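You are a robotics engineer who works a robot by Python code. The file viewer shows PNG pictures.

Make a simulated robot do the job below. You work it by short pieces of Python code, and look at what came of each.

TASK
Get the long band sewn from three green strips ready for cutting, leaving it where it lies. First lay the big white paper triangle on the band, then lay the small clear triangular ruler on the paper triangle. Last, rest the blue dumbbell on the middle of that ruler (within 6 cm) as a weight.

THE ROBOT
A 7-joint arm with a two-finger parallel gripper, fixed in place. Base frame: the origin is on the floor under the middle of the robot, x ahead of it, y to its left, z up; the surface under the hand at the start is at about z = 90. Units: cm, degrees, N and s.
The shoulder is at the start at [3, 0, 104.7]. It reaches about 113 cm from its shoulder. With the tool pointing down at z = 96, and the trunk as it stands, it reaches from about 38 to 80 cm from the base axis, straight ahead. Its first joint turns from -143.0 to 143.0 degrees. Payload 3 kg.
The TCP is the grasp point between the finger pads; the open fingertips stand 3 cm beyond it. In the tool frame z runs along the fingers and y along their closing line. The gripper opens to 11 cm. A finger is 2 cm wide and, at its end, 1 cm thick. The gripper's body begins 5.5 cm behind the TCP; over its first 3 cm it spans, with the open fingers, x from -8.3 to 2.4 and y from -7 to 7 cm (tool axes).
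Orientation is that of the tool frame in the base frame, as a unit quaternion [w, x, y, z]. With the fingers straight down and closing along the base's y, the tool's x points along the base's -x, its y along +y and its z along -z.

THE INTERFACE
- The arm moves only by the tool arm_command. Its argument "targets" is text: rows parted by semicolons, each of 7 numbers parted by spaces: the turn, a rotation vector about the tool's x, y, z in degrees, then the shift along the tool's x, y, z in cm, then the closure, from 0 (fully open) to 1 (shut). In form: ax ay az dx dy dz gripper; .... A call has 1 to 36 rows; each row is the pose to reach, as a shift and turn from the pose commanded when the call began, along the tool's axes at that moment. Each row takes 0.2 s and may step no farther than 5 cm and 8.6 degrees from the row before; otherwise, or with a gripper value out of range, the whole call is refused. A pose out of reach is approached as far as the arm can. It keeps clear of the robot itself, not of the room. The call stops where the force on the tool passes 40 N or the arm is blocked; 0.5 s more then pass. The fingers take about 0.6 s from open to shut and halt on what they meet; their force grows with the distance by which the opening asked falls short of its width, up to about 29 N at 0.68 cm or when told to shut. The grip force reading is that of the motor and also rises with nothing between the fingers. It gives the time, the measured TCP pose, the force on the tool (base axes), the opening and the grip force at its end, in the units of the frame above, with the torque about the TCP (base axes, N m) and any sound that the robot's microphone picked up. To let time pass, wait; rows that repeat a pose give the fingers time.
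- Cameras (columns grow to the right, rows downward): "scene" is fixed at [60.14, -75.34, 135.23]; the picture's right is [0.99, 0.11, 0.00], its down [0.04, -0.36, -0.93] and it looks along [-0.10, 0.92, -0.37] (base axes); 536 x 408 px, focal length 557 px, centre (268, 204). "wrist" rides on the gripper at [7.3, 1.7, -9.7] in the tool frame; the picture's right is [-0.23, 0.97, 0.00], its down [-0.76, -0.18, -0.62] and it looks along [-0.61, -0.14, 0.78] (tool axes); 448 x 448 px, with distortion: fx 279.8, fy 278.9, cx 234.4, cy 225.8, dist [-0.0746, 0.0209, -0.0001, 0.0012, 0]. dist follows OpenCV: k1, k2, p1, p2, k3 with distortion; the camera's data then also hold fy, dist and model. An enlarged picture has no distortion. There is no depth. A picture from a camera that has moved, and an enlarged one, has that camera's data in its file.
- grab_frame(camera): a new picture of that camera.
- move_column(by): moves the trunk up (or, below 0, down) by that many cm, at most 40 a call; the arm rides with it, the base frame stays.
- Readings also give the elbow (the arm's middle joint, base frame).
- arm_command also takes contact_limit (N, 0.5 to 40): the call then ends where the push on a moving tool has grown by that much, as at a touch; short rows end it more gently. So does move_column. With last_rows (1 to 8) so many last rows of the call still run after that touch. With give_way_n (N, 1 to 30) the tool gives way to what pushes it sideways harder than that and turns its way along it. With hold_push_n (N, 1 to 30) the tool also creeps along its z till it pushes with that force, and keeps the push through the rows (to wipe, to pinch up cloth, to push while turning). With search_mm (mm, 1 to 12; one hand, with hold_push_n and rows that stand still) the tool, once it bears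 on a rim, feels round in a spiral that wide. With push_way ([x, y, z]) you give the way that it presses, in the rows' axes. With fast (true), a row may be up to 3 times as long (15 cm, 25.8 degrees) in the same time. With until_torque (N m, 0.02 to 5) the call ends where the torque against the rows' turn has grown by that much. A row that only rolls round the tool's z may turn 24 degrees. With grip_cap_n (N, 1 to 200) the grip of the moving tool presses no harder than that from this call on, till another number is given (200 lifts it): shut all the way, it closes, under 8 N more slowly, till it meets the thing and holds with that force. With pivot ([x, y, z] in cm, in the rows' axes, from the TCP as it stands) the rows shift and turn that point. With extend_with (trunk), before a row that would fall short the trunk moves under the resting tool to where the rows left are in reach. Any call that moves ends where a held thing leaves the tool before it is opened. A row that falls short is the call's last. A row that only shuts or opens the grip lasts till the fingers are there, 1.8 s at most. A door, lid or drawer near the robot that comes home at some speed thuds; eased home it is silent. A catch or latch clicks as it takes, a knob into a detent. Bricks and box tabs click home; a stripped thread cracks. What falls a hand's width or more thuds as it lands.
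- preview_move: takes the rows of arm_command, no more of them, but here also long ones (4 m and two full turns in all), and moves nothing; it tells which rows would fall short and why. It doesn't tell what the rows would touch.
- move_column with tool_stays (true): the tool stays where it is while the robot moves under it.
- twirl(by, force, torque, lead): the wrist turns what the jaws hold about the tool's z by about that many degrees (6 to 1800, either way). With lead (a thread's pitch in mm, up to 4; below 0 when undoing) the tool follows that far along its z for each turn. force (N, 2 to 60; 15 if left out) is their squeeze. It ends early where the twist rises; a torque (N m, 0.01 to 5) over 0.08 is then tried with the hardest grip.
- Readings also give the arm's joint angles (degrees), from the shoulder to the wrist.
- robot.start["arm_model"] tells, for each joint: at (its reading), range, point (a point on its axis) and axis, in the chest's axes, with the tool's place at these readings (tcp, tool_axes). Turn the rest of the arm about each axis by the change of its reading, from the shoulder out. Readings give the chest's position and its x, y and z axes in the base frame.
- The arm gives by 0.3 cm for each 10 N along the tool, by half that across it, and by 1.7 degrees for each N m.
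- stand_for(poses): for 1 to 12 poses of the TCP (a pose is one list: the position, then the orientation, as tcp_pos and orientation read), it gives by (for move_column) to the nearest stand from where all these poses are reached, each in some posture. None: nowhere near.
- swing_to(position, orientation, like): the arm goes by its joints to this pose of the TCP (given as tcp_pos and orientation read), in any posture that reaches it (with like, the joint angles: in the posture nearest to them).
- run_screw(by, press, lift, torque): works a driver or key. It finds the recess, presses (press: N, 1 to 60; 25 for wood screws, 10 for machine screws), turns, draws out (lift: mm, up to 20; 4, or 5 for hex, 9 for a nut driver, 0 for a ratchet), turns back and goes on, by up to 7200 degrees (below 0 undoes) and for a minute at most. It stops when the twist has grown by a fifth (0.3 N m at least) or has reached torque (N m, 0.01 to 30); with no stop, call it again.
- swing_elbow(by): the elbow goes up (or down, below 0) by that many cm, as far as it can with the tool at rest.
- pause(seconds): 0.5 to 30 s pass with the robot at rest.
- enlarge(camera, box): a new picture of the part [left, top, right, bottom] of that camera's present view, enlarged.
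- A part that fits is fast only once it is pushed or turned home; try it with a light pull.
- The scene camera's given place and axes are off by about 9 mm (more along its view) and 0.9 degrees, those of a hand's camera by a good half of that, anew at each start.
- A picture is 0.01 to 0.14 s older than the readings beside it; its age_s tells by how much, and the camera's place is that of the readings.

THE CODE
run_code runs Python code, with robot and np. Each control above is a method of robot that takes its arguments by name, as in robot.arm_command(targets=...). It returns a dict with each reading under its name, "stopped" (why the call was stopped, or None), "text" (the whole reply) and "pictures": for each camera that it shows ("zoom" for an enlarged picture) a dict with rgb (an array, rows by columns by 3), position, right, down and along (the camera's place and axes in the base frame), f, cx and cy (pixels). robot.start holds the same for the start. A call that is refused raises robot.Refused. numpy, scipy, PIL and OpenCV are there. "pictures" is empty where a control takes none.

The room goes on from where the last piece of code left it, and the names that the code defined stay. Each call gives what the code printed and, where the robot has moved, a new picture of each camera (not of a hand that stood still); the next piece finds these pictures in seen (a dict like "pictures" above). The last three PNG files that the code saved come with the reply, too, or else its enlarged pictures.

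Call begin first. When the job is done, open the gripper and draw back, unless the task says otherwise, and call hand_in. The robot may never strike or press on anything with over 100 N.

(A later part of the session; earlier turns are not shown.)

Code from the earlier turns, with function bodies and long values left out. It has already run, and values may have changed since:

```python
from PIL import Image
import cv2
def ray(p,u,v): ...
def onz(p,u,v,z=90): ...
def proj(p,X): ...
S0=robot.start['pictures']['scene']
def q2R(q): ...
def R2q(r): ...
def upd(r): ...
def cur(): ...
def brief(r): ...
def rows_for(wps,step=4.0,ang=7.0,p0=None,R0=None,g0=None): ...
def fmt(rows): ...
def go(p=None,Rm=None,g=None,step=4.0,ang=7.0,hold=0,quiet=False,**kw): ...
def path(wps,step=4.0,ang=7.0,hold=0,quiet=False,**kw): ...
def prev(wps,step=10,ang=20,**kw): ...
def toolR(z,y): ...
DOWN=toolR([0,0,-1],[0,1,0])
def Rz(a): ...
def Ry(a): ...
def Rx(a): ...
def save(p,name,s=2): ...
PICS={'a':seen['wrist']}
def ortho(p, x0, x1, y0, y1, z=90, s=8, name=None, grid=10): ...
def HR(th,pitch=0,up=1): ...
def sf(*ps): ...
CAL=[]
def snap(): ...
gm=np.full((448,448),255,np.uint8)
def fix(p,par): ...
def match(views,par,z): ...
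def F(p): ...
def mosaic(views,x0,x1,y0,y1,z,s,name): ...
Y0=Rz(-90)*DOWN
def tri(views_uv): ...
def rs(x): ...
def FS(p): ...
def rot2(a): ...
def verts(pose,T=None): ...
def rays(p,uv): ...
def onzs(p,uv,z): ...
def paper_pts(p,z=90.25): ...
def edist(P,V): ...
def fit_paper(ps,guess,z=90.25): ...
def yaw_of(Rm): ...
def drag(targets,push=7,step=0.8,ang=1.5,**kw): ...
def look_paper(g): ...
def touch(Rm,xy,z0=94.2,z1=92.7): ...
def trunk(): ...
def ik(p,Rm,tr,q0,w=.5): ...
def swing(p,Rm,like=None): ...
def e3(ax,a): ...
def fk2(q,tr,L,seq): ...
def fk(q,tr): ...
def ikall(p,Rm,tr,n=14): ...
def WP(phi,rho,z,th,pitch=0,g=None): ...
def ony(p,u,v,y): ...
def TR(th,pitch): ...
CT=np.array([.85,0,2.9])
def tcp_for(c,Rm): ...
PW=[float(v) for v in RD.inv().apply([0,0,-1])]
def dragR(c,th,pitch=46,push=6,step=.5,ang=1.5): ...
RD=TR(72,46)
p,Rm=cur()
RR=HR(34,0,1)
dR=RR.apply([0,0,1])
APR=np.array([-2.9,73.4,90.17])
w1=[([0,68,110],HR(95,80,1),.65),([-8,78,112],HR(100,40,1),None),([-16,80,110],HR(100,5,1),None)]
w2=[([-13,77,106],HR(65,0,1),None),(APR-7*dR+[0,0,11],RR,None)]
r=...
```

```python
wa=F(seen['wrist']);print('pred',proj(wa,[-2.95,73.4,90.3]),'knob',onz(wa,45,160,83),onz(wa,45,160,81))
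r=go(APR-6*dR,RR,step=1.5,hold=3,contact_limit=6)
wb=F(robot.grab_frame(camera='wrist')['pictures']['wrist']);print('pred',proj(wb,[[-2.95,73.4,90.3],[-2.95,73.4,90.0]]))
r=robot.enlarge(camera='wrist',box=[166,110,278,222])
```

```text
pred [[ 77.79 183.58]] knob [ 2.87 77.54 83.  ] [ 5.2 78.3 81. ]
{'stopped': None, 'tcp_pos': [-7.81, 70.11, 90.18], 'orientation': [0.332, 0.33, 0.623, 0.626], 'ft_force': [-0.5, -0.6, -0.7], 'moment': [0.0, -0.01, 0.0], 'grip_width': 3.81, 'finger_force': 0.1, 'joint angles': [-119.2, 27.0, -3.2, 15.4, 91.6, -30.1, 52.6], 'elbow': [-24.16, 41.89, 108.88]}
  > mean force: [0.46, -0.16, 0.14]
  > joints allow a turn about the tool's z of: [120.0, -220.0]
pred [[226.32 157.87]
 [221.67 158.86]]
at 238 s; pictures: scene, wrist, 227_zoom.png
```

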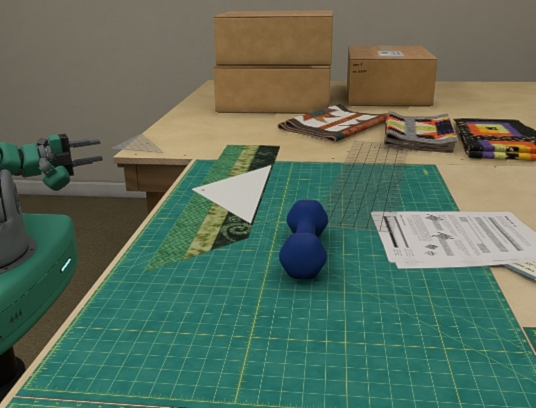

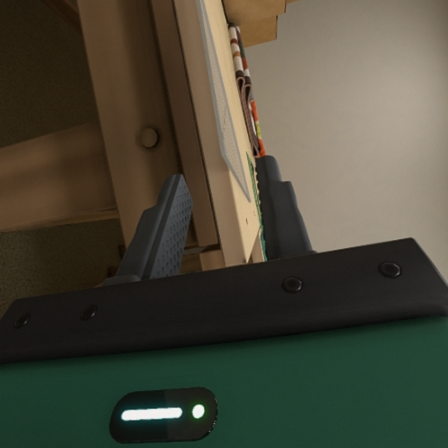

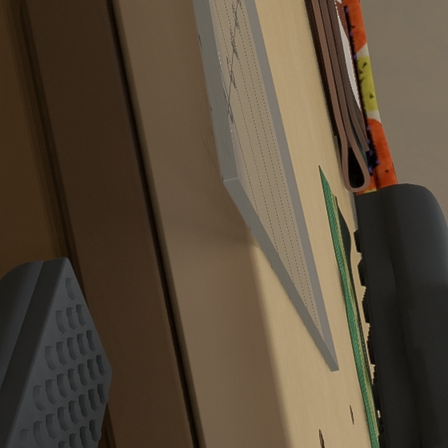

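```python
tgt=APR-0.45*dR+[0,0.1,0.03]
r=go(tgt,RR,step=.5,hold=2,contact_limit=4)
if r['stopped'] is None:
    if abs(cur()[0][2]-tgt[2])>.1: r=go(tgt,RR,hold=3)
    r=path([(None,None,g) for g in(.72,.8,.86,.9,.93,.96,1,1,1,1)])
    pg,Rg=cur()
    RUL3=np.array([[-2.9,73.55,90.15],[.3,89.8,90.15],[13.1,70.35,90.15]]);RULT=Rg.inv().apply(RUL3-pg);print(RULT)
    r=go(pg+[0,0,1.2],Rg,step=.3,hold=3)
    r=robot.enlarge(camera='scene',box=[60,110,190,209])
```

```text
{'stopped': None, 'tcp_pos': [-3.17, 73.23, 90.01], 'orientation': [0.331, 0.333, 0.624, 0.624], 'ft_force': [-0.1, 0.0, -0.5], 'moment': [-0.01, 0.03, 0.03], 'grip_width': 3.81, 'finger_force': 0.0, 'joint angles': [-114.9, 27.2, -2.4, 15.0, 87.1, -28.9, 51.9], 'elbow': [-20.25, 44.53, 108.42]}
  > mean force: [-0.22, 0.13, -0.37]
  > joints allow a turn about the tool's z of: [120.0, -220.0]
{'stopped': None, 'tcp_pos': [-3.18, 73.09, 90.24], 'orientation': [0.33, 0.333, 0.625, 0.624], 'ft_force': [0.3, -0.4, -0.3], 'moment': [-0.04, 0.0, 0.05], 'grip_width': 3.81, 'finger_force': 0.1, 'joint angles': [-114.9, 27.2, -2.5, 15.0, 87.2, -28.9, 51.7], 'elbow': [-20.52, 44.29, 108.58]}
  > mean force: [0.2, -0.05, -0.05]
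  > joints allow a turn about the tool's z of: [120.0, -220.0]
{'stopped': None, 'tcp_pos': [-3.23, 73.17, 90.26], 'orientation': [0.332, 0.333, 0.625, 0.624], 'ft_force': [0.3, -1.1, 0.3], 'moment': [0.0, 0.05, -0.04], 'grip_width': 0.2, 'finger_force': 28.9, 'joint angles': [-115.0, 27.2, -2.5, 14.9, 87.3, -28.9, 51.5], 'elbow': [-20.52, 44.29, 108.58]}
  > mean force: [0.1, 0.15, 0.07]
  > joints allow a turn about the tool's z of: [120.0, -220.0]
[[  0.13  -0.11   0.49]
 [ 11.83  -0.09  12.21]
 [-11.46  -0.08  11.97]]
{'stopped': None, 'tcp_pos': [-3.27, 73.34, 91.49], 'orientation': [0.332, 0.333, 0.625, 0.624], 'ft_force': [0.5, 0.5, 0.0], 'moment': [-0.02, 0.02, 0.01], 'grip_width': 0.2, 'finger_force': 29.2, 'joint angles': [-114.9, 26.7, -2.5, 15.1, 87.5, -28.9, 50.9], 'elbow': [-20.49, 43.93, 109.68]}
  > mean force: [-0.31, -0.06, -0.7]
  > joints allow a turn about the tool's z of: [120.0, -220.0]
at 247 s; pictures: scene, wrist, 233_zoom.png
```

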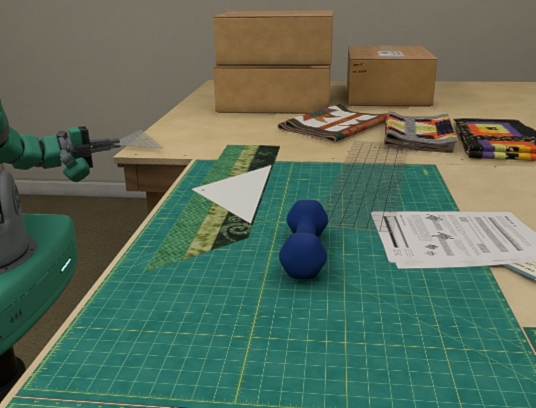

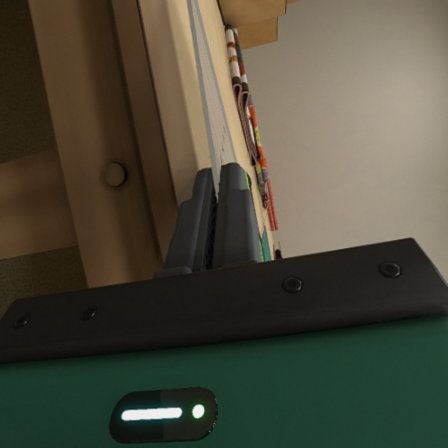

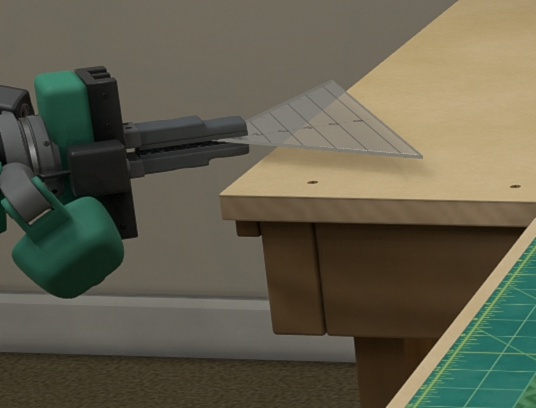

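```python
r=go(pg+[0,0,12.5],Rg,step=1.5,quiet=True)
wps=[([14,56,104],HR(14,5,1),None),([30.3,42.6,101],HR(0,14,1),None)]
r=prev(wps+[([30.8,42.6,94.8],HR(0,21,1),None),([30,42.6,96],HR(0,42,1),None),([25,42.6,96],HR(0,42,1),None)],step=40,ang=60)
if r['text'].startswith('every'):
    r=path(wps,step=1.8,ang=3,hold=3)
    r=robot.enlarge(camera='scene',box=[110,110,320,270])
    p,Rm=cur();print(Rm.apply(RULT)+p,proj(FS(r['pictures']['zoom']),Rm.apply(RULT)+p))
```

```text
every row is in reach
{'stopped': None, 'tcp_pos': [30.58, 42.83, 101.02], 'orientation': [0.435, 0.556, 0.558, 0.436], 'ft_force': [0.5, 0.1, -0.1], 'moment': [0.0, 0.08, 0.0], 'grip_width': 0.2, 'finger_force': 28.9, 'joint angles': [-93.3, 11.8, 9.2, 31.9, 82.6, -29.6, 72.7], 'elbow': [7.18, 35.98, 129.89]}
  > mean force: [0.26, -0.11, -0.62]
  > joints allow a turn about the tool's z of: [110.0, -240.0]
[[ 31.03  42.96 100.8 ]
 [ 42.37  54.69  97.98]
 [ 42.22  31.41  98.06]] [[232.62  87.51]
 [379.72  84.32]
 [339.75 163.07]]
at 255 s; pictures: scene, wrist, 238_zoom.png
```

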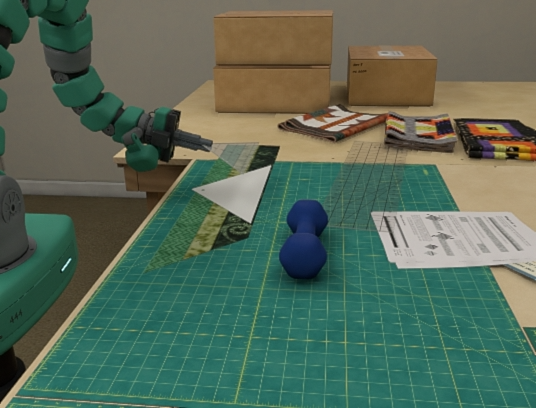

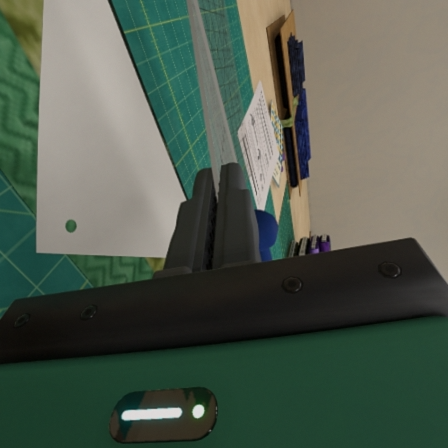

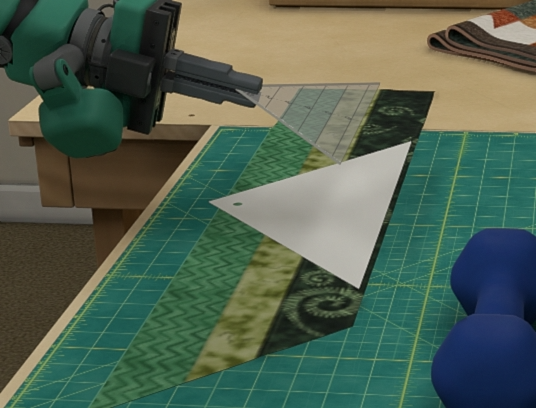

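```python
w=F(seen['wrist']);print('paper apex',onz(w,36.5,252,90.35),'hole',onz(w,71,226,90.35))
RL=HR(0.3,21,1)
r=go([31.0,42.6,96.2],RL,step=.8,ang=1.5,hold=2)
p,Rm=cur();print(Rm.apply(RULT)+p)
r=go([31.0,42.6,94.7],RL,step=.1,contact_limit=2,hold=2)
p,Rm=cur();print(Rm.apply(RULT)+p)
r=robot.enlarge(camera='scene',box=[140,135,290,249])
```

```text
paper apex [28.41 42.2  90.35] hole [31.11 41.82 90.35]
{'stopped': None, 'tcp_pos': [30.76, 42.45, 96.22], 'orientation': [0.395, 0.583, 0.586, 0.4], 'ft_force': [0.0, 0.0, -1.0], 'moment': [0.02, 0.06, 0.02], 'grip_width': 0.2, 'finger_force': 28.6, 'joint angles': [-90.8, 12.7, 9.3, 32.0, 81.1, -26.9, 75.1], 'elbow': [8.47, 36.46, 127.83]}
  > mean force: [-0.49, 0.28, -0.89]
  > joints allow a turn about the tool's z of: [110.0, -250.0]
[[31.17 42.59 95.94]
 [41.99 54.38 91.69]
 [41.95 31.09 91.7 ]]
{'stopped': None, 'tcp_pos': [31.16, 42.67, 94.61], 'orientation': [0.403, 0.579, 0.583, 0.404], 'ft_force': [-0.4, -0.7, 0.1], 'moment': [0.07, -0.04, 0.01], 'grip_width': 0.2, 'finger_force': 28.8, 'joint angles': [-90.9, 13.7, 9.2, 31.8, 80.3, -27.1, 77.0], 'elbow': [8.54, 37.53, 126.58]}
  > mean force: [-0.7, -0.51, 0.36]
  > joints allow a turn about the tool's z of: [110.0, -250.0]
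[[31.58 42.8  94.34]
 [42.51 54.55 90.23]
 [42.41 31.27 90.38]]
at 261 s; pictures: scene, wrist, 242_zoom.png
```

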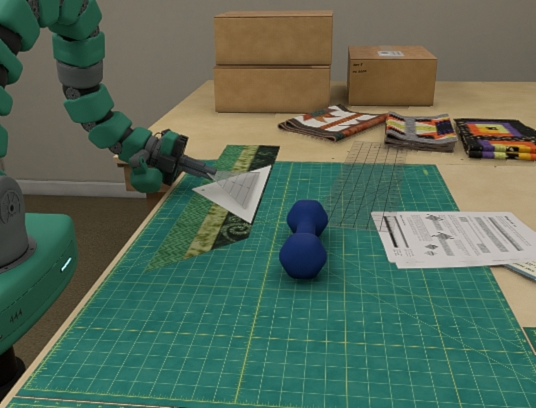

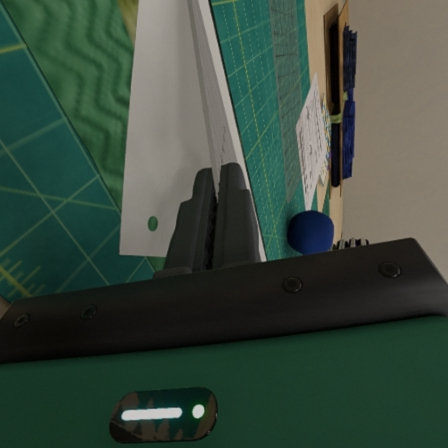

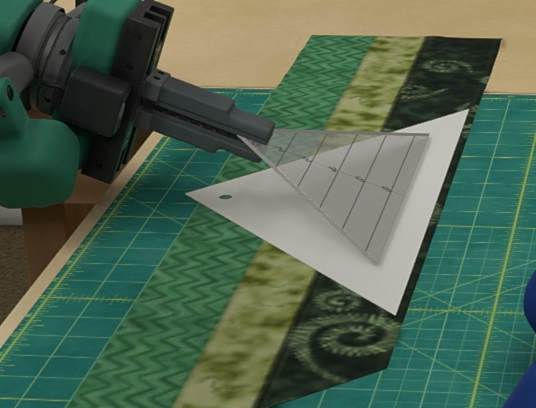

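```python
r=path([(None,None,g) for g in(.95,.91,.87,.83,.79,.75,.71,.67)],hold=2)
p,Rm=cur();wd=r['grip_width'];print('low tip',p+Rm.apply([0,-wd/2-1,3]))
r=robot.enlarge(camera='scene',box=[140,135,290,249])
r=robot.enlarge(camera='wrist',box=[80,80,280,280])
```

```text
{'stopped': None, 'tcp_pos': [31.19, 42.71, 94.63], 'orientation': [0.402, 0.579, 0.583, 0.403], 'ft_force': [-0.2, -0.1, -0.5], 'moment': [0.03, 0.0, 0.01], 'grip_width': 3.6, 'finger_force': 0.4, 'joint angles': [-90.8, 13.7, 9.2, 31.7, 80.2, -27.0, 76.8], 'elbow': [8.82, 37.34, 126.56]}
  > mean force: [-0.05, -0.12, 0.11]
  > joints allow a turn about the tool's z of: [110.0, -250.0]
low tip [33.01 42.71 90.95]
at 263 s; pictures: scene, wrist, 245_zoom.png, 246_zoom.png
```

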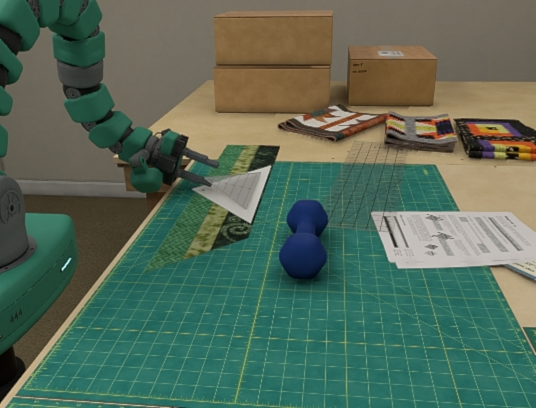

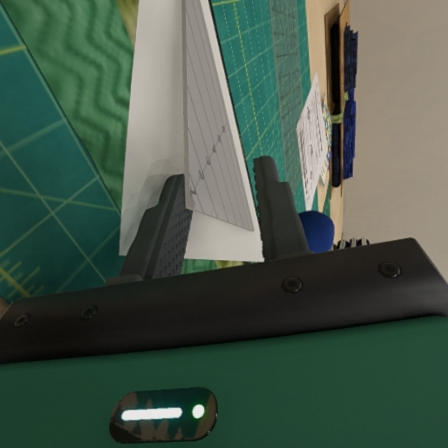

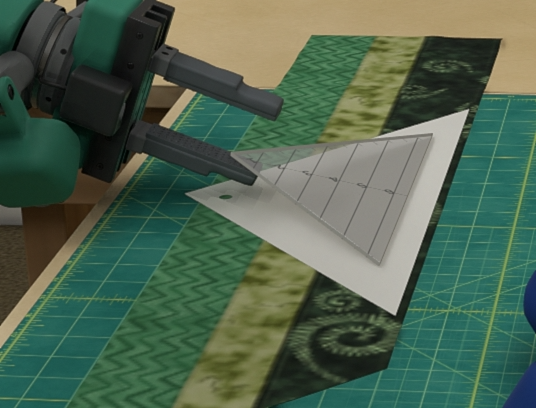

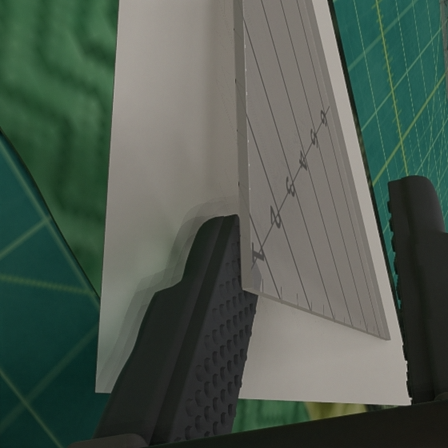

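```python
LT=np.array([0,-3.6/2-1,3])
def lowtip(x,z,pitch,y=42.7): Rm=HR(0.3,pitch,1);return (np.array([x,y,z])-Rm.apply(LT),Rm,None)
r=path([lowtip(32.6,90.9,29),lowtip(31.7,90.85,38)],step=.3,ang=1,hold=2,contact_limit=3)
p,Rm=cur();print('low tip',p+Rm.apply(LT))
r=robot.enlarge(camera='scene',box=[140,135,290,249])
```

```text
{'stopped': None, 'tcp_pos': [30.98, 42.54, 94.88], 'orientation': [0.309, 0.634, 0.638, 0.31], 'ft_force': [-0.8, -0.7, 0.3], 'moment': [0.02, 0.01, 0.03], 'grip_width': 3.6, 'finger_force': 0.1, 'joint angles': [-85.9, 10.6, 12.2, 31.4, 82.8, -22.6, 62.4], 'elbow': [13.83, 33.14, 131.49]}
  > mean force: [-0.13, -0.12, -0.23]
  > joints allow a turn about the tool's z of: [120.0, -230.0]
low tip [31.61 42.54 90.83]
at 267 s; pictures: scene, wrist, 249_zoom.png
```

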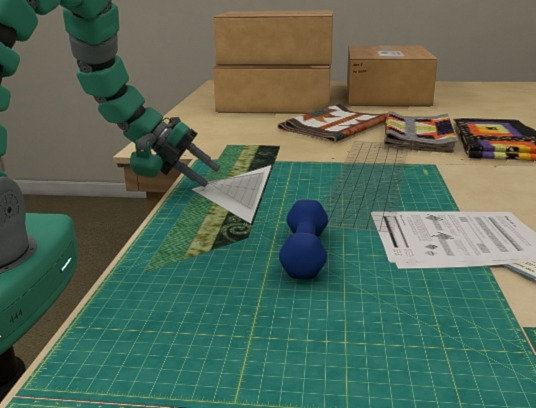

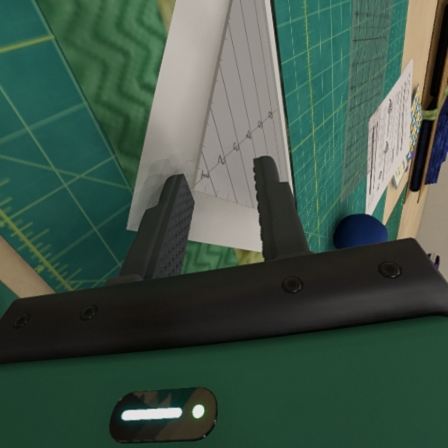

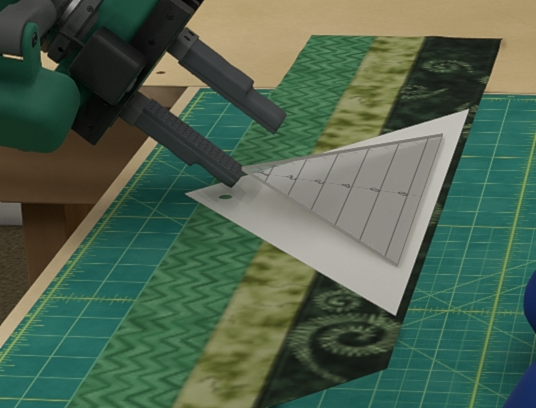

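```python
r=path([lowtip(31.3,90.7,38),lowtip(29.3,90.8,38)],step=.15,ang=1,hold=2,contact_limit=3)
p,Rm=cur();print('low tip',p+Rm.apply(LT))
r=robot.enlarge(camera='scene',box=[140,135,290,249])
```

```text
{'stopped': None, 'tcp_pos': [28.73, 42.82, 94.93], 'orientation': [0.311, 0.634, 0.637, 0.31], 'ft_force': [-0.6, 0.2, 0.0], 'moment': [0.01, 0.0, 0.01], 'grip_width': 3.59, 'finger_force': 0.1, 'joint angles': [-89.3, 10.5, 13.0, 31.5, 84.3, -23.4, 63.4], 'elbow': [12.34, 33.5, 131.72]}
  > mean force: [0.0, -0.42, -0.06]
  > joints allow a turn about the tool's z of: [120.0, -230.0]
low tip [29.38 42.81 90.88]
at 271 s; pictures: scene, wrist, 252_zoom.png
```

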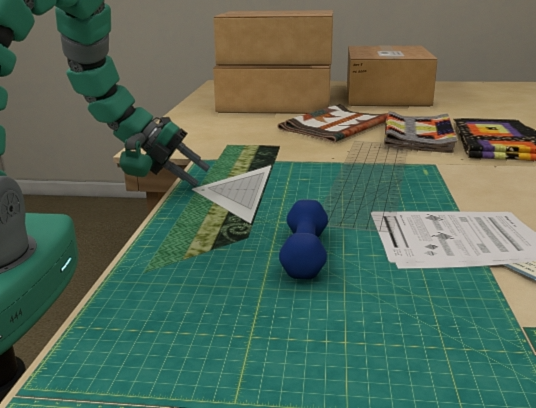

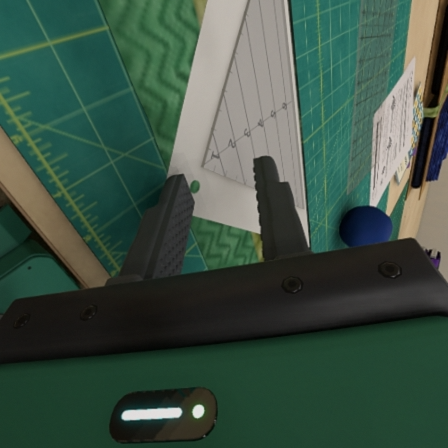

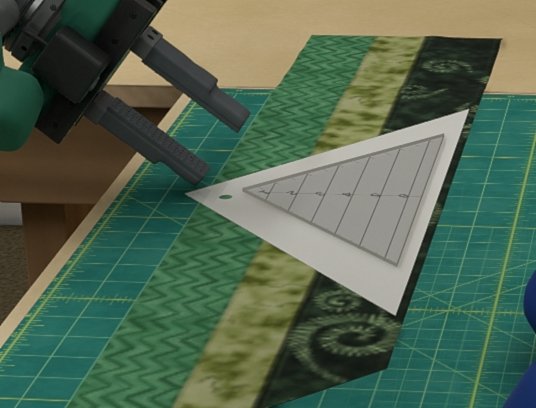

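```python
p,Rm=cur()
r=go(p+[-1,0,10],Rm,step=1.5,quiet=True)
wps=[([40,50,112],HR(45,38,1),0),([42,46,112],HR(45,89.99,1),None),([38,48,112],Rz(-90)*Ry(8)*DOWN,None)]
r=prev(wps,step=60,ang=100)
if r['text'].startswith('every'):
    r=path(wps,hold=3);PICS['j']=snap()
    ortho(F(PICS['j']),20,65,0,70,z=90.5,s=14,name='o1.png',grid=5)
```

```text
every row is in reach
{'stopped': None, 'tcp_pos': [38.03, 47.99, 112.13], 'orientation': [-0.049, 0.704, 0.707, 0.052], 'ft_force': [0.3, 0.0, 0.4], 'moment': [0.0, 0.04, 0.0], 'grip_width': 11.02, 'finger_force': 0.0, 'joint angles': [-102.1, 6.6, 31.0, 10.2, 127.2, -29.7, -30.1], 'elbow': [26.33, 23.85, 138.63]}
  > mean force: [-0.23, 0.4, 0.32]
  > joints allow a turn about the tool's z of: [200.0, -140.0]
at 279 s; pictures: scene, wrist, o1.png
```

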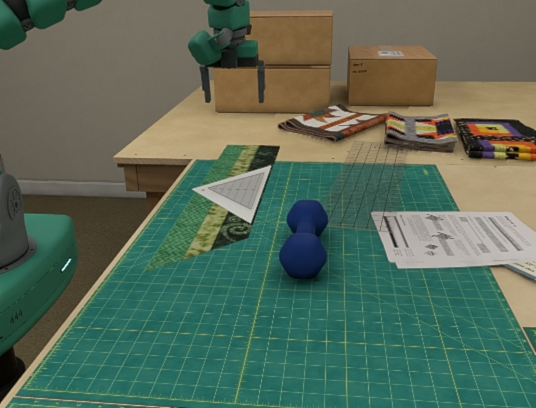

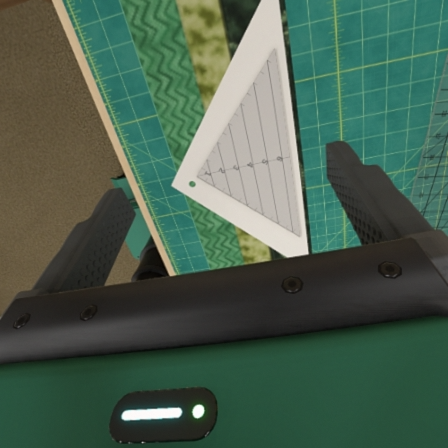

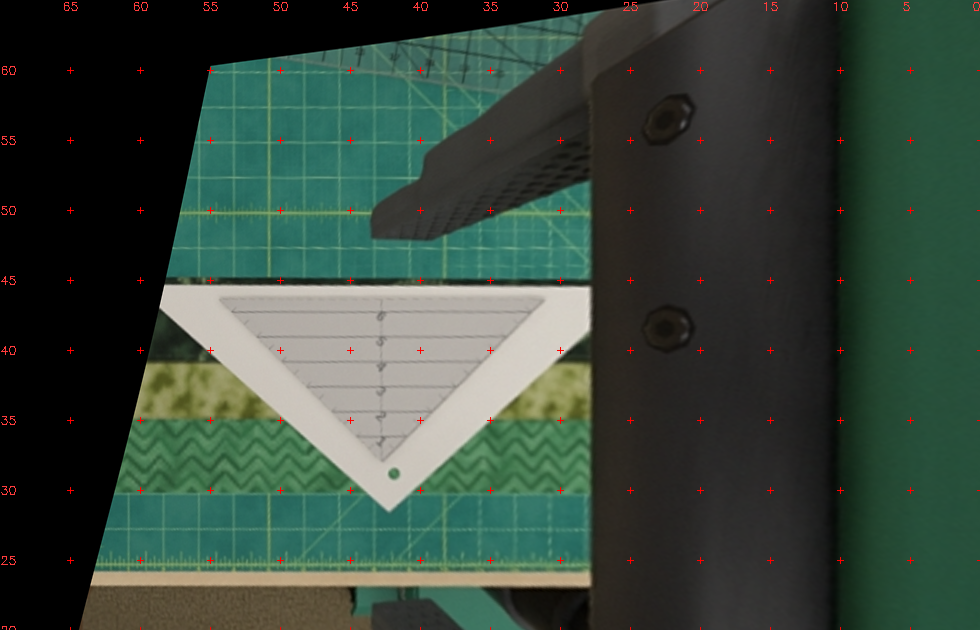

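```python
r=go([44,42,118],Rz(-90)*DOWN,quiet=True)
q=ikall([54,20,116],Rz(-90)*DOWN,trunk(),n=6)
try:
    r=swing([54,20,116],Rz(-90)*DOWN,[-20,8,0,17,0,29,110])
except robot.Refused as e:
    print(e)
```

```text
[-11.   9.  -7.  16.  13.  30. 107.] elbow [ 20.   8. 140.] fore [ 38.  15. 145.] use 0.76
    [-118.    2.   36.   -4.   90.  -36.  -76.] elbow [ 18.  10. 134.] fore [ 37.  16. 141.] use 0.99
    [-47.   8.  17.  14. -31.  31. 120.] elbow [ 21.   4. 139.] fore [ 39.  12. 145.] use 0.79
{'stopped': None, 'tcp_pos': [54.07, 20.02, 115.91], 'orientation': [-0.001, 0.706, 0.708, -0.001], 'ft_force': [-0.1, -0.1, 0.2], 'moment': [0.01, 0.01, -0.01], 'grip_width': 11.02, 'finger_force': 0.0, 'joint angles': [-19.2, 9.2, -1.5, 16.1, 2.8, 29.3, 110.4], 'elbow': [32.29, 11.65, 146.28]}
at 290 s; pictures: scene, wrist
```

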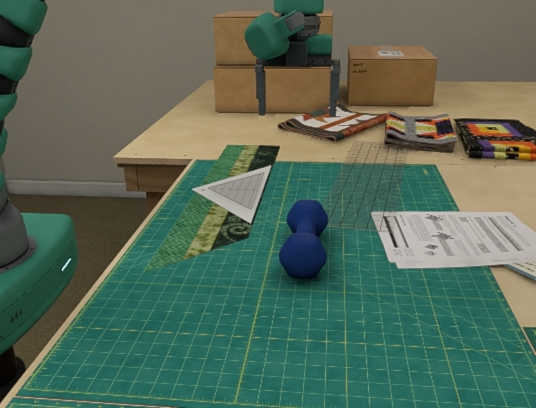

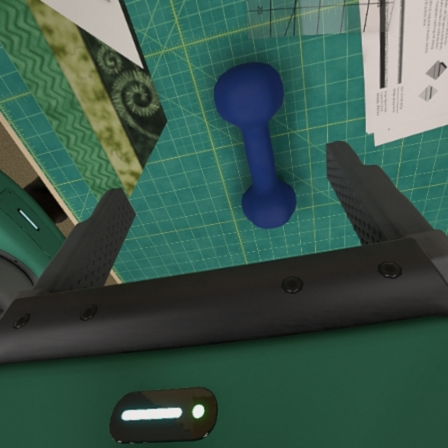

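```python
PICS['k']=snap()
g=np.stack(np.meshgrid(np.arange(50,62,.15),np.arange(0,28,.15),np.arange(90.2,99,.15),indexing='ij'),-1);G=g.reshape(-1,3);votes=np.zeros(len(G),int)
for p,mask in [(F(v),gm) for v in CAL+[PICS['k'],PICS['a']]]+[(FS(S0),None)]:
    im=p['rgb'].astype(int);blue=(im[...,2]-im[...,1]>10)
    blue=cv2.morphologyEx(blue.astype('u1'),cv2.MORPH_CLOSE,np.ones((3,3)))>0
    uv=np.round(proj(p,G)).astype(int);H,W=blue.shape
    ok=(uv[:,0]>=0)&(uv[:,0]<W)&(uv[:,1]>=0)&(uv[:,1]<H)
    idx=np.nonzero(ok)[0];out=~blue[uv[idx,1],uv[idx,0]]
    if mask is not None: out&=mask[uv[idx,1],uv[idx,0]]>0
    votes[idx[out]]+=1
K=G[votes<=1]
for y in np.arange(1.5,26,1.05):
    k=K[abs(K[:,1]-y)<.08]
    if len(k): print('%.1f'%y,k[:,0].min().round(1),k[:,0].max().round(1),k[:,2].min().round(1),k[:,2].max().round(1))
print(K.mean(0),K.min(0),K.max(0))
ortho(F(PICS['k']),46,66,-2,30,z=93.5,s=25,name='o1.png',grid=2)
```

```text
1.5 54.3 57.5 92.5 95.2
2.5 52.7 59.0 90.2 98.8
3.6 52.2 59.4 90.2 98.9
4.6 52.1 59.6 90.2 98.9
5.7 52.2 59.4 90.2 98.9
6.7 52.8 58.8 90.2 98.9
7.8 54.0 57.6 90.2 98.9
8.8 54.3 57.5 90.2 98.9
9.9 54.3 57.5 90.2 98.9
10.9 54.3 57.5 90.2 98.9
12.0 54.2 57.5 90.2 98.9
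13.0 54.2 57.5 90.2 98.9
14.1 54.2 57.5 90.2 98.9
15.1 54.0 57.5 90.2 98.9
16.2 53.1 57.8 90.2 98.9
17.2 52.5 59.0 90.2 98.9
18.3 52.1 59.6 90.2 98.9
19.3 52.1 59.6 90.2 98.9
20.4 52.2 59.4 90.2 98.9
21.4 52.8 59.3 90.2 98.9
22.5 53.6 59.0 90.2 98.9
23.5 54.5 58.7 90.2 93.7
24.6 57.3 58.1 90.2 91.3
[55.83 12.64 94.15] [52.1   1.35 90.2 ] [59.6 24.9 98.9]
at 290 s; pictures: o1.png
```

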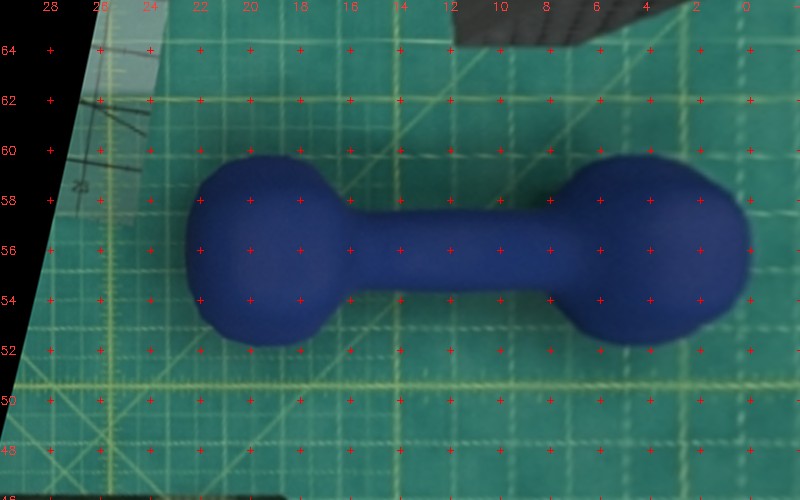

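```python
r=go([55.9,11.9,104],Y0,g=.25,hold=2,quiet=True)
r=go([55.9,11.9,94.1],Y0,step=.8,hold=2,contact_limit=5)
if r['stopped'] is None and np.linalg.norm(cur()[0]-[55.9,11.9,94.1])>.15: r=go([55.9,11.9,94.1],Y0,hold=3)
r=upd(robot.pause(seconds=1));brief(r)
```

```text
{'stopped': None, 'tcp_pos': [55.96, 12.1, 94.08], 'orientation': [0.002, 0.709, 0.705, 0.0], 'ft_force': [-0.4, 0.7, 0.5], 'moment': [0.02, -0.02, 0.0], 'grip_width': 8.26, 'finger_force': 0.0, 'joint angles': [-13.6, 12.4, 0.7, 23.4, -1.8, 16.4, 104.2], 'elbow': [40.07, 8.2, 135.49]}
  > mean force: [0.06, 0.06, -0.18]
  > joints allow a turn about the tool's z of: [80.0, -290.0]
{'stopped': None, 'tcp_pos': [55.72, 11.89, 94.15], 'orientation': [-0.005, 0.707, 0.707, -0.002], 'ft_force': [1.0, 0.7, 0.2], 'moment': [-0.01, 0.02, -0.01], 'grip_width': 8.26, 'finger_force': 0.0, 'joint angles': [-13.5, 12.4, 1.2, 23.3, -2.0, 16.6, 103.2], 'elbow': [40.23, 8.19, 135.52]}
  > mean force: [-0.06, 0.34, -0.22]
  > joints allow a turn about the tool's z of: [80.0, -290.0]
{'stopped': None, 'tcp_pos': [55.73, 11.89, 94.16], 'orientation': [-0.005, 0.707, 0.707, -0.002], 'ft_force': [0.0, -0.6, 0.1], 'moment': [0.01, -0.04, 0.02], 'grip_width': 8.26, 'finger_force': 0.0, 'joint angles': [-13.5, 12.4, 1.2, 23.3, -2.0, 16.6, 103.2], 'elbow': [40.23, 8.19, 135.52]}
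  > mean force: [-0.21, -0.24, -0.01]
at 298 s; pictures: scene, wrist
```

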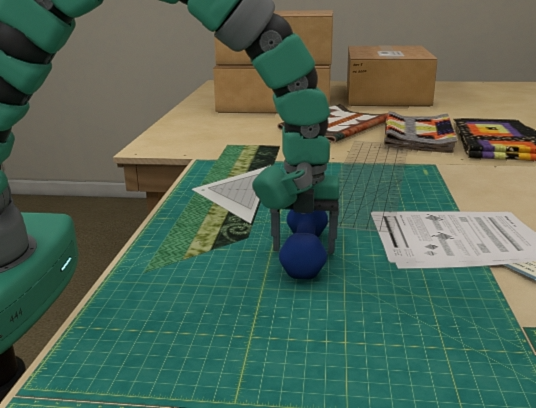

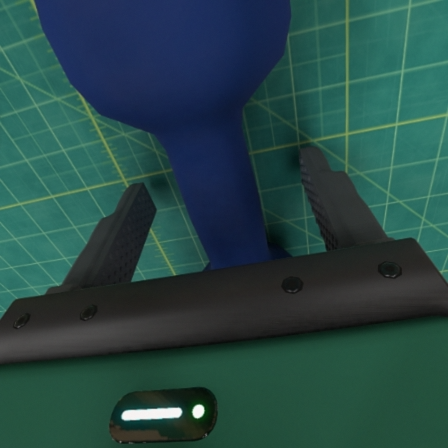

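```python
r=path([(None,None,g) for g in(.45,.6,.68,.75,.85,1,1,1)])
pd,Rd=cur()
r=go(pd+[0,0,2.2],Rd,step=.25,hold=5)
r=robot.enlarge(camera='scene',box=[240,190,370,289])
```

```text
{'stopped': None, 'tcp_pos': [55.95, 11.86, 94.17], 'orientation': [-0.004, 0.707, 0.707, 0.0], 'ft_force': [6.0, -2.2, 2.5], 'moment': [0.04, 0.08, -0.01], 'grip_width': 3.29, 'finger_force': 28.9, 'joint angles': [-14.4, 12.4, 2.2, 23.3, -4.2, 16.6, 104.4], 'elbow': [39.85, 7.41, 135.64]}
  > mean force: [3.02, -1.05, 0.56]
  > joints allow a turn about the tool's z of: [80.0, -290.0]
{'stopped': None, 'tcp_pos': [56.01, 11.88, 96.42], 'orientation': [-0.004, 0.707, 0.707, -0.001], 'ft_force': [0.0, 0.7, -18.4], 'moment': [-0.05, 0.02, 0.01], 'grip_width': 3.29, 'finger_force': 28.6, 'joint angles': [-14.4, 11.8, 2.0, 22.9, -3.8, 17.7, 104.2], 'elbow': [39.25, 7.32, 137.25]}
  > mean force: [-0.09, -0.2, -17.79]
  > joints allow a turn about the tool's z of: [80.0, -290.0]
at 304 s; pictures: scene, wrist, 270_zoom.png
```

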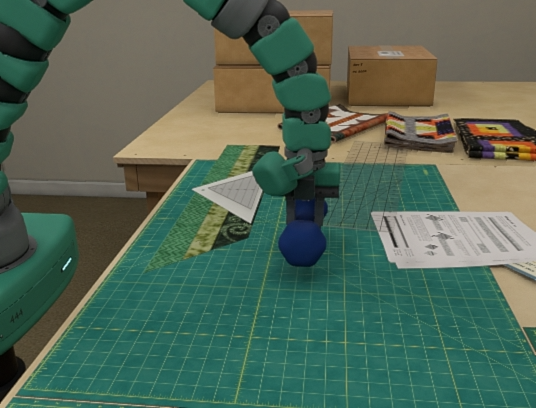

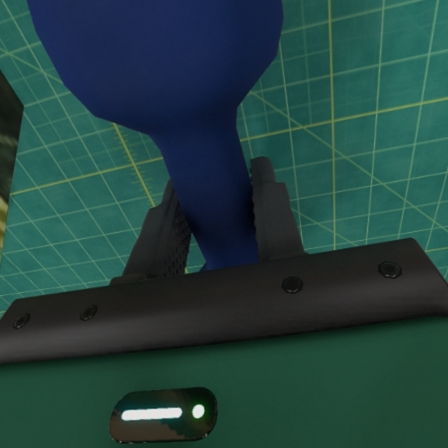

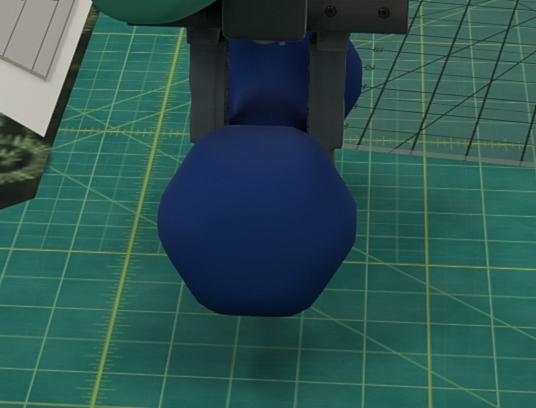

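```python
r=path([([55.5,13,98.5],Rd,None),([41.5,41,98.5],Rd,None),([40.8,42.5,97],Rd,None)],step=1.3,hold=3)
r=robot.enlarge(camera='scene',box=[160,130,300,236])
```

```text
{'stopped': None, 'tcp_pos': [40.58, 42.57, 96.84], 'orientation': [-0.004, 0.707, 0.707, -0.001], 'ft_force': [0.0, -0.1, -17.8], 'moment': [-0.04, 0.03, 0.05], 'grip_width': 3.29, 'finger_force': 28.9, 'joint angles': [-39.3, 12.6, -9.0, 20.6, 16.8, 19.8, 131.8], 'elbow': [27.13, 29.96, 135.57]}
  > mean force: [-0.17, 0.0, -17.88]
  > joints allow a turn about the tool's z of: [40.0, -320.0]
at 310 s; pictures: scene, wrist, 273_zoom.png
```

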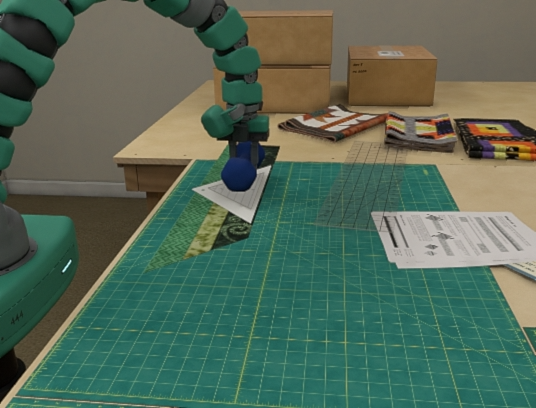

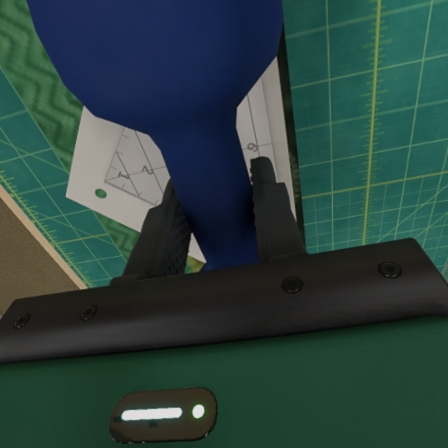

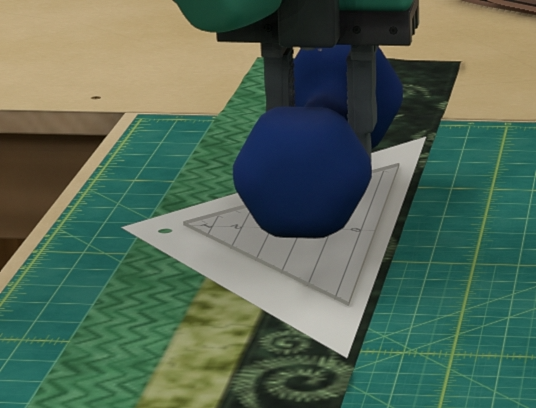

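```python
p,Rm=cur()
r=go([40.7,42.55,95.4],Rd,step=.3,hold=1,contact_limit=6)
p,Rm=cur()
r=go(p+[0,0,-1.8],Rm,step=.08,contact_limit=14)
r=upd(robot.pause(seconds=.6));brief(r)
```

```text
{'stopped': None, 'tcp_pos': [40.99, 42.56, 95.39], 'orientation': [-0.004, 0.707, 0.707, -0.001], 'ft_force': [0.2, 0.2, -16.8], 'moment': [0.0, -0.03, 0.01], 'grip_width': 3.29, 'finger_force': 28.9, 'joint angles': [-39.3, 13.0, -8.9, 20.9, 16.8, 19.0, 131.3], 'elbow': [27.28, 30.45, 134.83]}
  > joints allow a turn about the tool's z of: [40.0, -320.0]
{'stopped': "stopped in row 18: the force on the tool changed by as much as was asked; the commanded pose now lies on the row's line, as far along as the tool got", 'tcp_pos': [40.75, 42.54, 94.55], 'orientation': [-0.005, 0.707, 0.707, -0.001], 'ft_force': [0.8, 0.4, -12.0], 'moment': [0.01, 0.04, -0.01], 'grip_width': 3.29, 'finger_force': 29.1, 'joint angles': [-39.8, 13.2, -8.5, 21.1, 16.3, 18.6, 131.4], 'elbow': [27.72, 30.52, 134.29]}
  > joints allow a turn about the tool's z of: [40.0, -320.0]
  > stopped in row 18: the force on the tool changed by as much as was asked; the commanded pose now lies on the row's line, as far along as the tool got
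{'stopped': None, 'tcp_pos': [40.74, 42.56, 94.56], 'orientation': [-0.004, 0.706, 0.708, 0.0], 'ft_force': [-0.1, 0.2, -12.6], 'moment': [-0.02, 0.06, 0.01], 'grip_width': 3.29, 'finger_force': 29.5, 'joint angles': [-39.9, 13.2, -8.5, 21.1, 16.3, 18.6, 131.4], 'elbow': [27.72, 30.52, 134.29]}
  > mean force: [0.39, -0.19, -12.57]
at 317 s; pictures: scene, wrist
```

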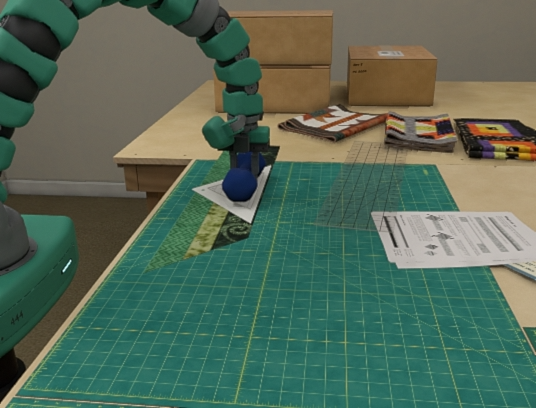

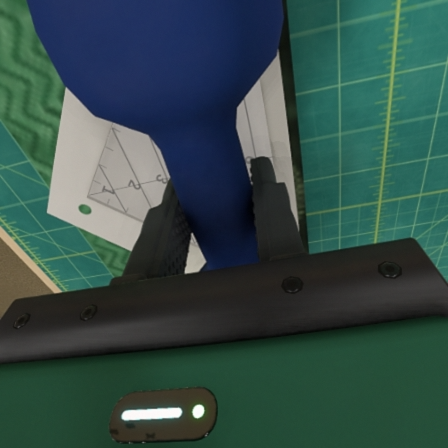

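```python
p,Rm=cur()
r=go(p+[0,0,-.33],Rm,step=.06,hold=4)
```

```text
{'stopped': None, 'tcp_pos': [40.74, 42.41, 94.53], 'orientation': [-0.005, 0.707, 0.707, -0.001], 'ft_force': [-0.5, 2.1, -7.8], 'moment': [-0.01, 0.2, -0.03], 'grip_width': 3.29, 'finger_force': 29.0, 'joint angles': [-39.7, 13.2, -8.4, 21.1, 16.2, 18.6, 131.3], 'elbow': [27.65, 30.4, 134.47]}
  > mean force: [-0.94, 1.77, -7.06]
  > joints allow a turn about the tool's z of: [40.0, -320.0]
at 319 s; pictures: scene, wrist
```

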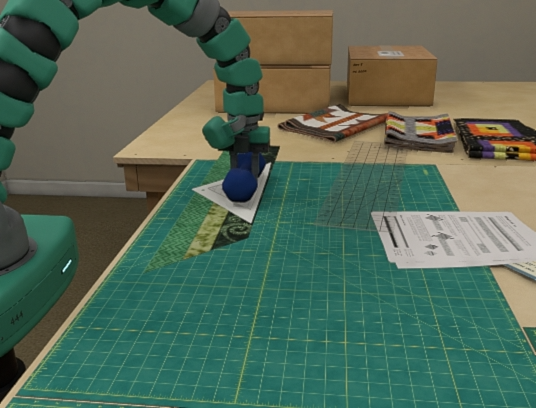

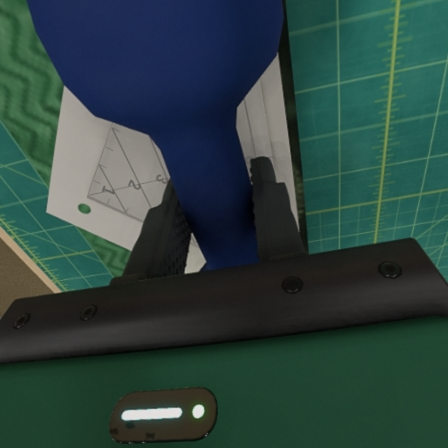

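```python
p,Rm=cur()
r=go(p+[0,0,-.15],Rm,step=.05,hold=1,quiet=True);print(r['ft_force'])
r=path([(None,None,g) for g in(.72,.67,.62,.55,.45,.35)],hold=2)
p,Rm=cur()
r=go(p+[0,0,13],Rm,step=1.2,hold=2)
r=robot.enlarge(camera='scene',box=[160,130,300,236])
```

```text
[2.6, -0.4, -3.8]
{'stopped': None, 'tcp_pos': [40.85, 42.25, 94.49], 'orientation': [-0.002, 0.707, 0.707, 0.002], 'ft_force': [-0.3, 0.3, 0.6], 'moment': [-0.03, 0.04, 0.01], 'grip_width': 7.17, 'finger_force': 0.1, 'joint angles': [-39.8, 13.1, -8.6, 21.3, 16.4, 18.3, 131.3], 'elbow': [27.31, 30.35, 134.54]}
  > mean force: [0.01, -0.2, -1.81]
  > joints allow a turn about the tool's z of: [40.0, -320.0]
{'stopped': None, 'tcp_pos': [40.66, 42.35, 106.87], 'orientation': [-0.002, 0.707, 0.707, 0.002], 'ft_force': [0.4, 0.5, 1.2], 'moment': [0.01, -0.05, -0.02], 'grip_width': 7.17, 'finger_force': 0.1, 'joint angles': [-37.1, 10.6, -9.1, 18.0, 16.2, 25.1, 132.8], 'elbow': [24.84, 27.24, 141.14]}
  > mean force: [-0.46, 0.1, 0.24]
  > joints allow a turn about the tool's z of: [40.0, -320.0]
at 327 s; pictures: scene, wrist, 284_zoom.png
```

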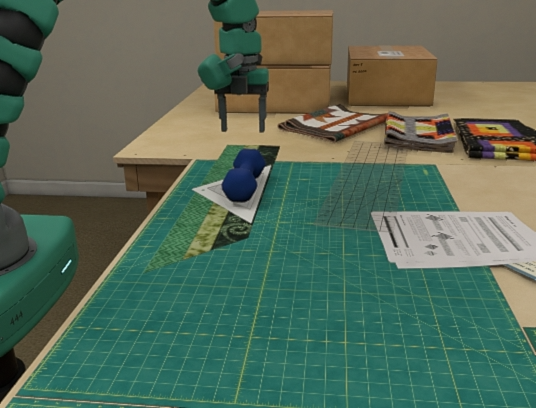

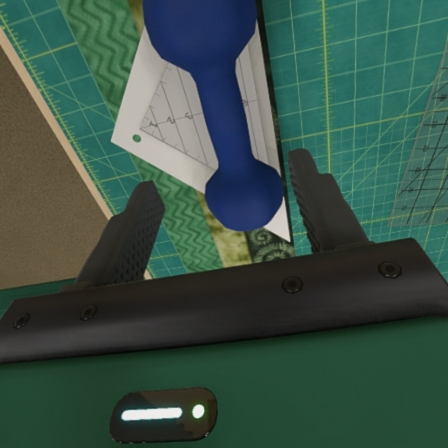

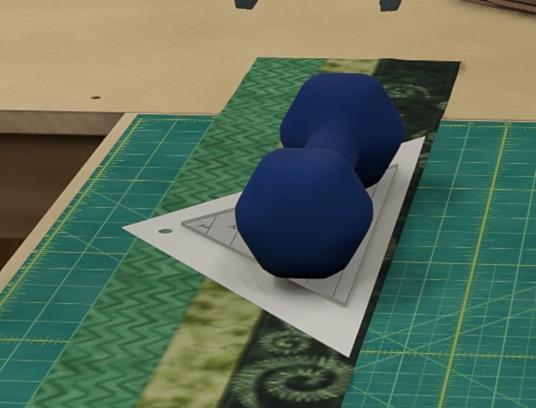

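```python
r=go([38,47,120],Rz(-90)*Ry(12)*DOWN,g=0,hold=2,quiet=True)
a=snap();za=robot.enlarge(camera='scene',box=[160,130,300,236])['pictures']['zoom']
r=upd(robot.pause(seconds=8));brief(r)
b=snap();zb=robot.enlarge(camera='scene',box=[160,130,300,236])['pictures']['zoom']
def dif(a,b):
    A=cv2.GaussianBlur(a.astype('f4'),(0,0),1.2);B=cv2.GaussianBlur(b.astype('f4'),(0,0),1.2);B*=A.mean()/B.mean();return np.abs(A-B).max(2)
print('change over 8 s',dif(za['rgb'],zb['rgb']).max(),dif(a['rgb'],b['rgb']).max())
ortho(F(b),20,60,15,70,z=90.5,s=16,name='o1.png',grid=5)
s=robot.grab_frame(camera='scene')['pictures']['scene']
d=np.clip(dif(S0['rgb'],s['rgb'])*4,0,255).astype('u1')
Image.fromarray(np.hstack([s['rgb'],np.dstack([d]*3)])).save('diff.png')
Image.fromarray(zb['rgb']).save('z.png')
```

```text
{'stopped': None, 'tcp_pos': [38.13, 47.02, 119.92], 'orientation': [-0.075, 0.703, 0.703, 0.075], 'ft_force': [-0.1, -0.1, -0.1], 'moment': [0.04, -0.03, 0.02], 'grip_width': 11.0, 'finger_force': 0.0, 'joint angles': [-38.7, 8.9, -6.9, 14.4, 20.8, 28.6, 136.2], 'elbow': [22.43, 24.31, 146.82]}
  > mean force: [0.05, 0.0, -0.08]
change over 8 s 2.0139313 13.076332
at 336 s; pictures: scene, wrist, o1.png, diff.png, z.png
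```

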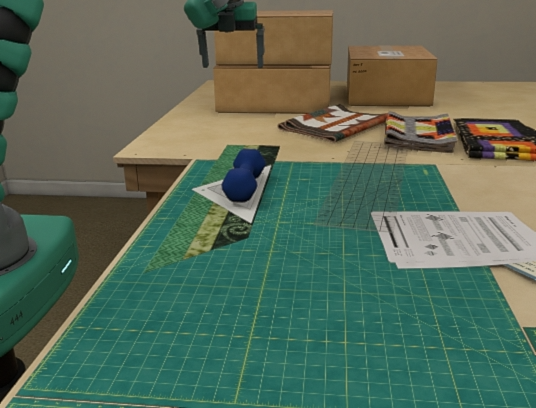

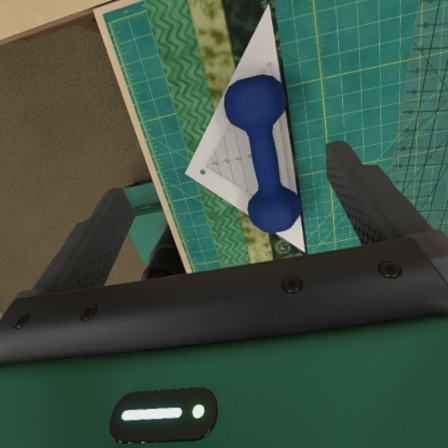

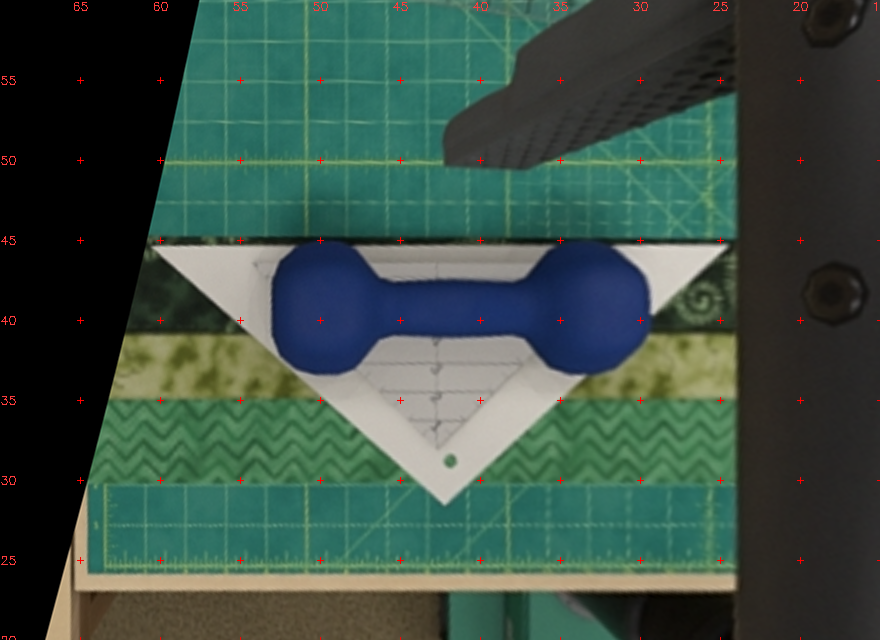

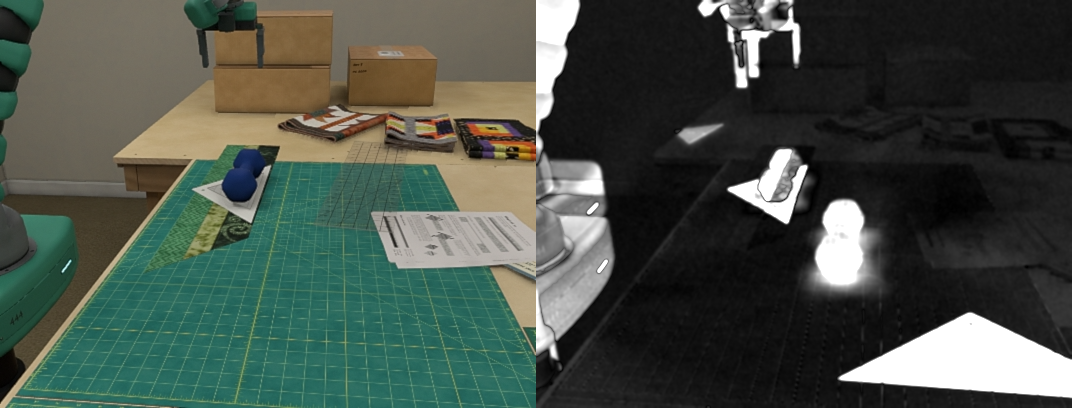

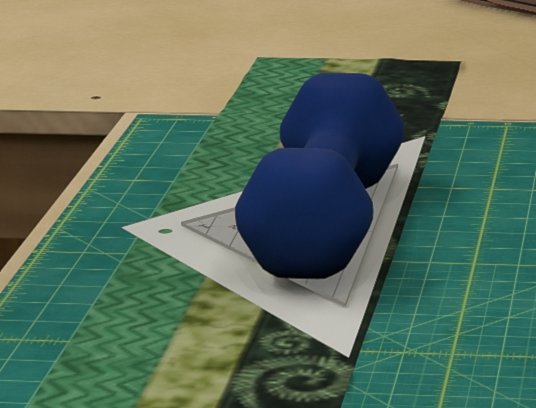

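Request:
hand_in()

```text
Handed in.
```

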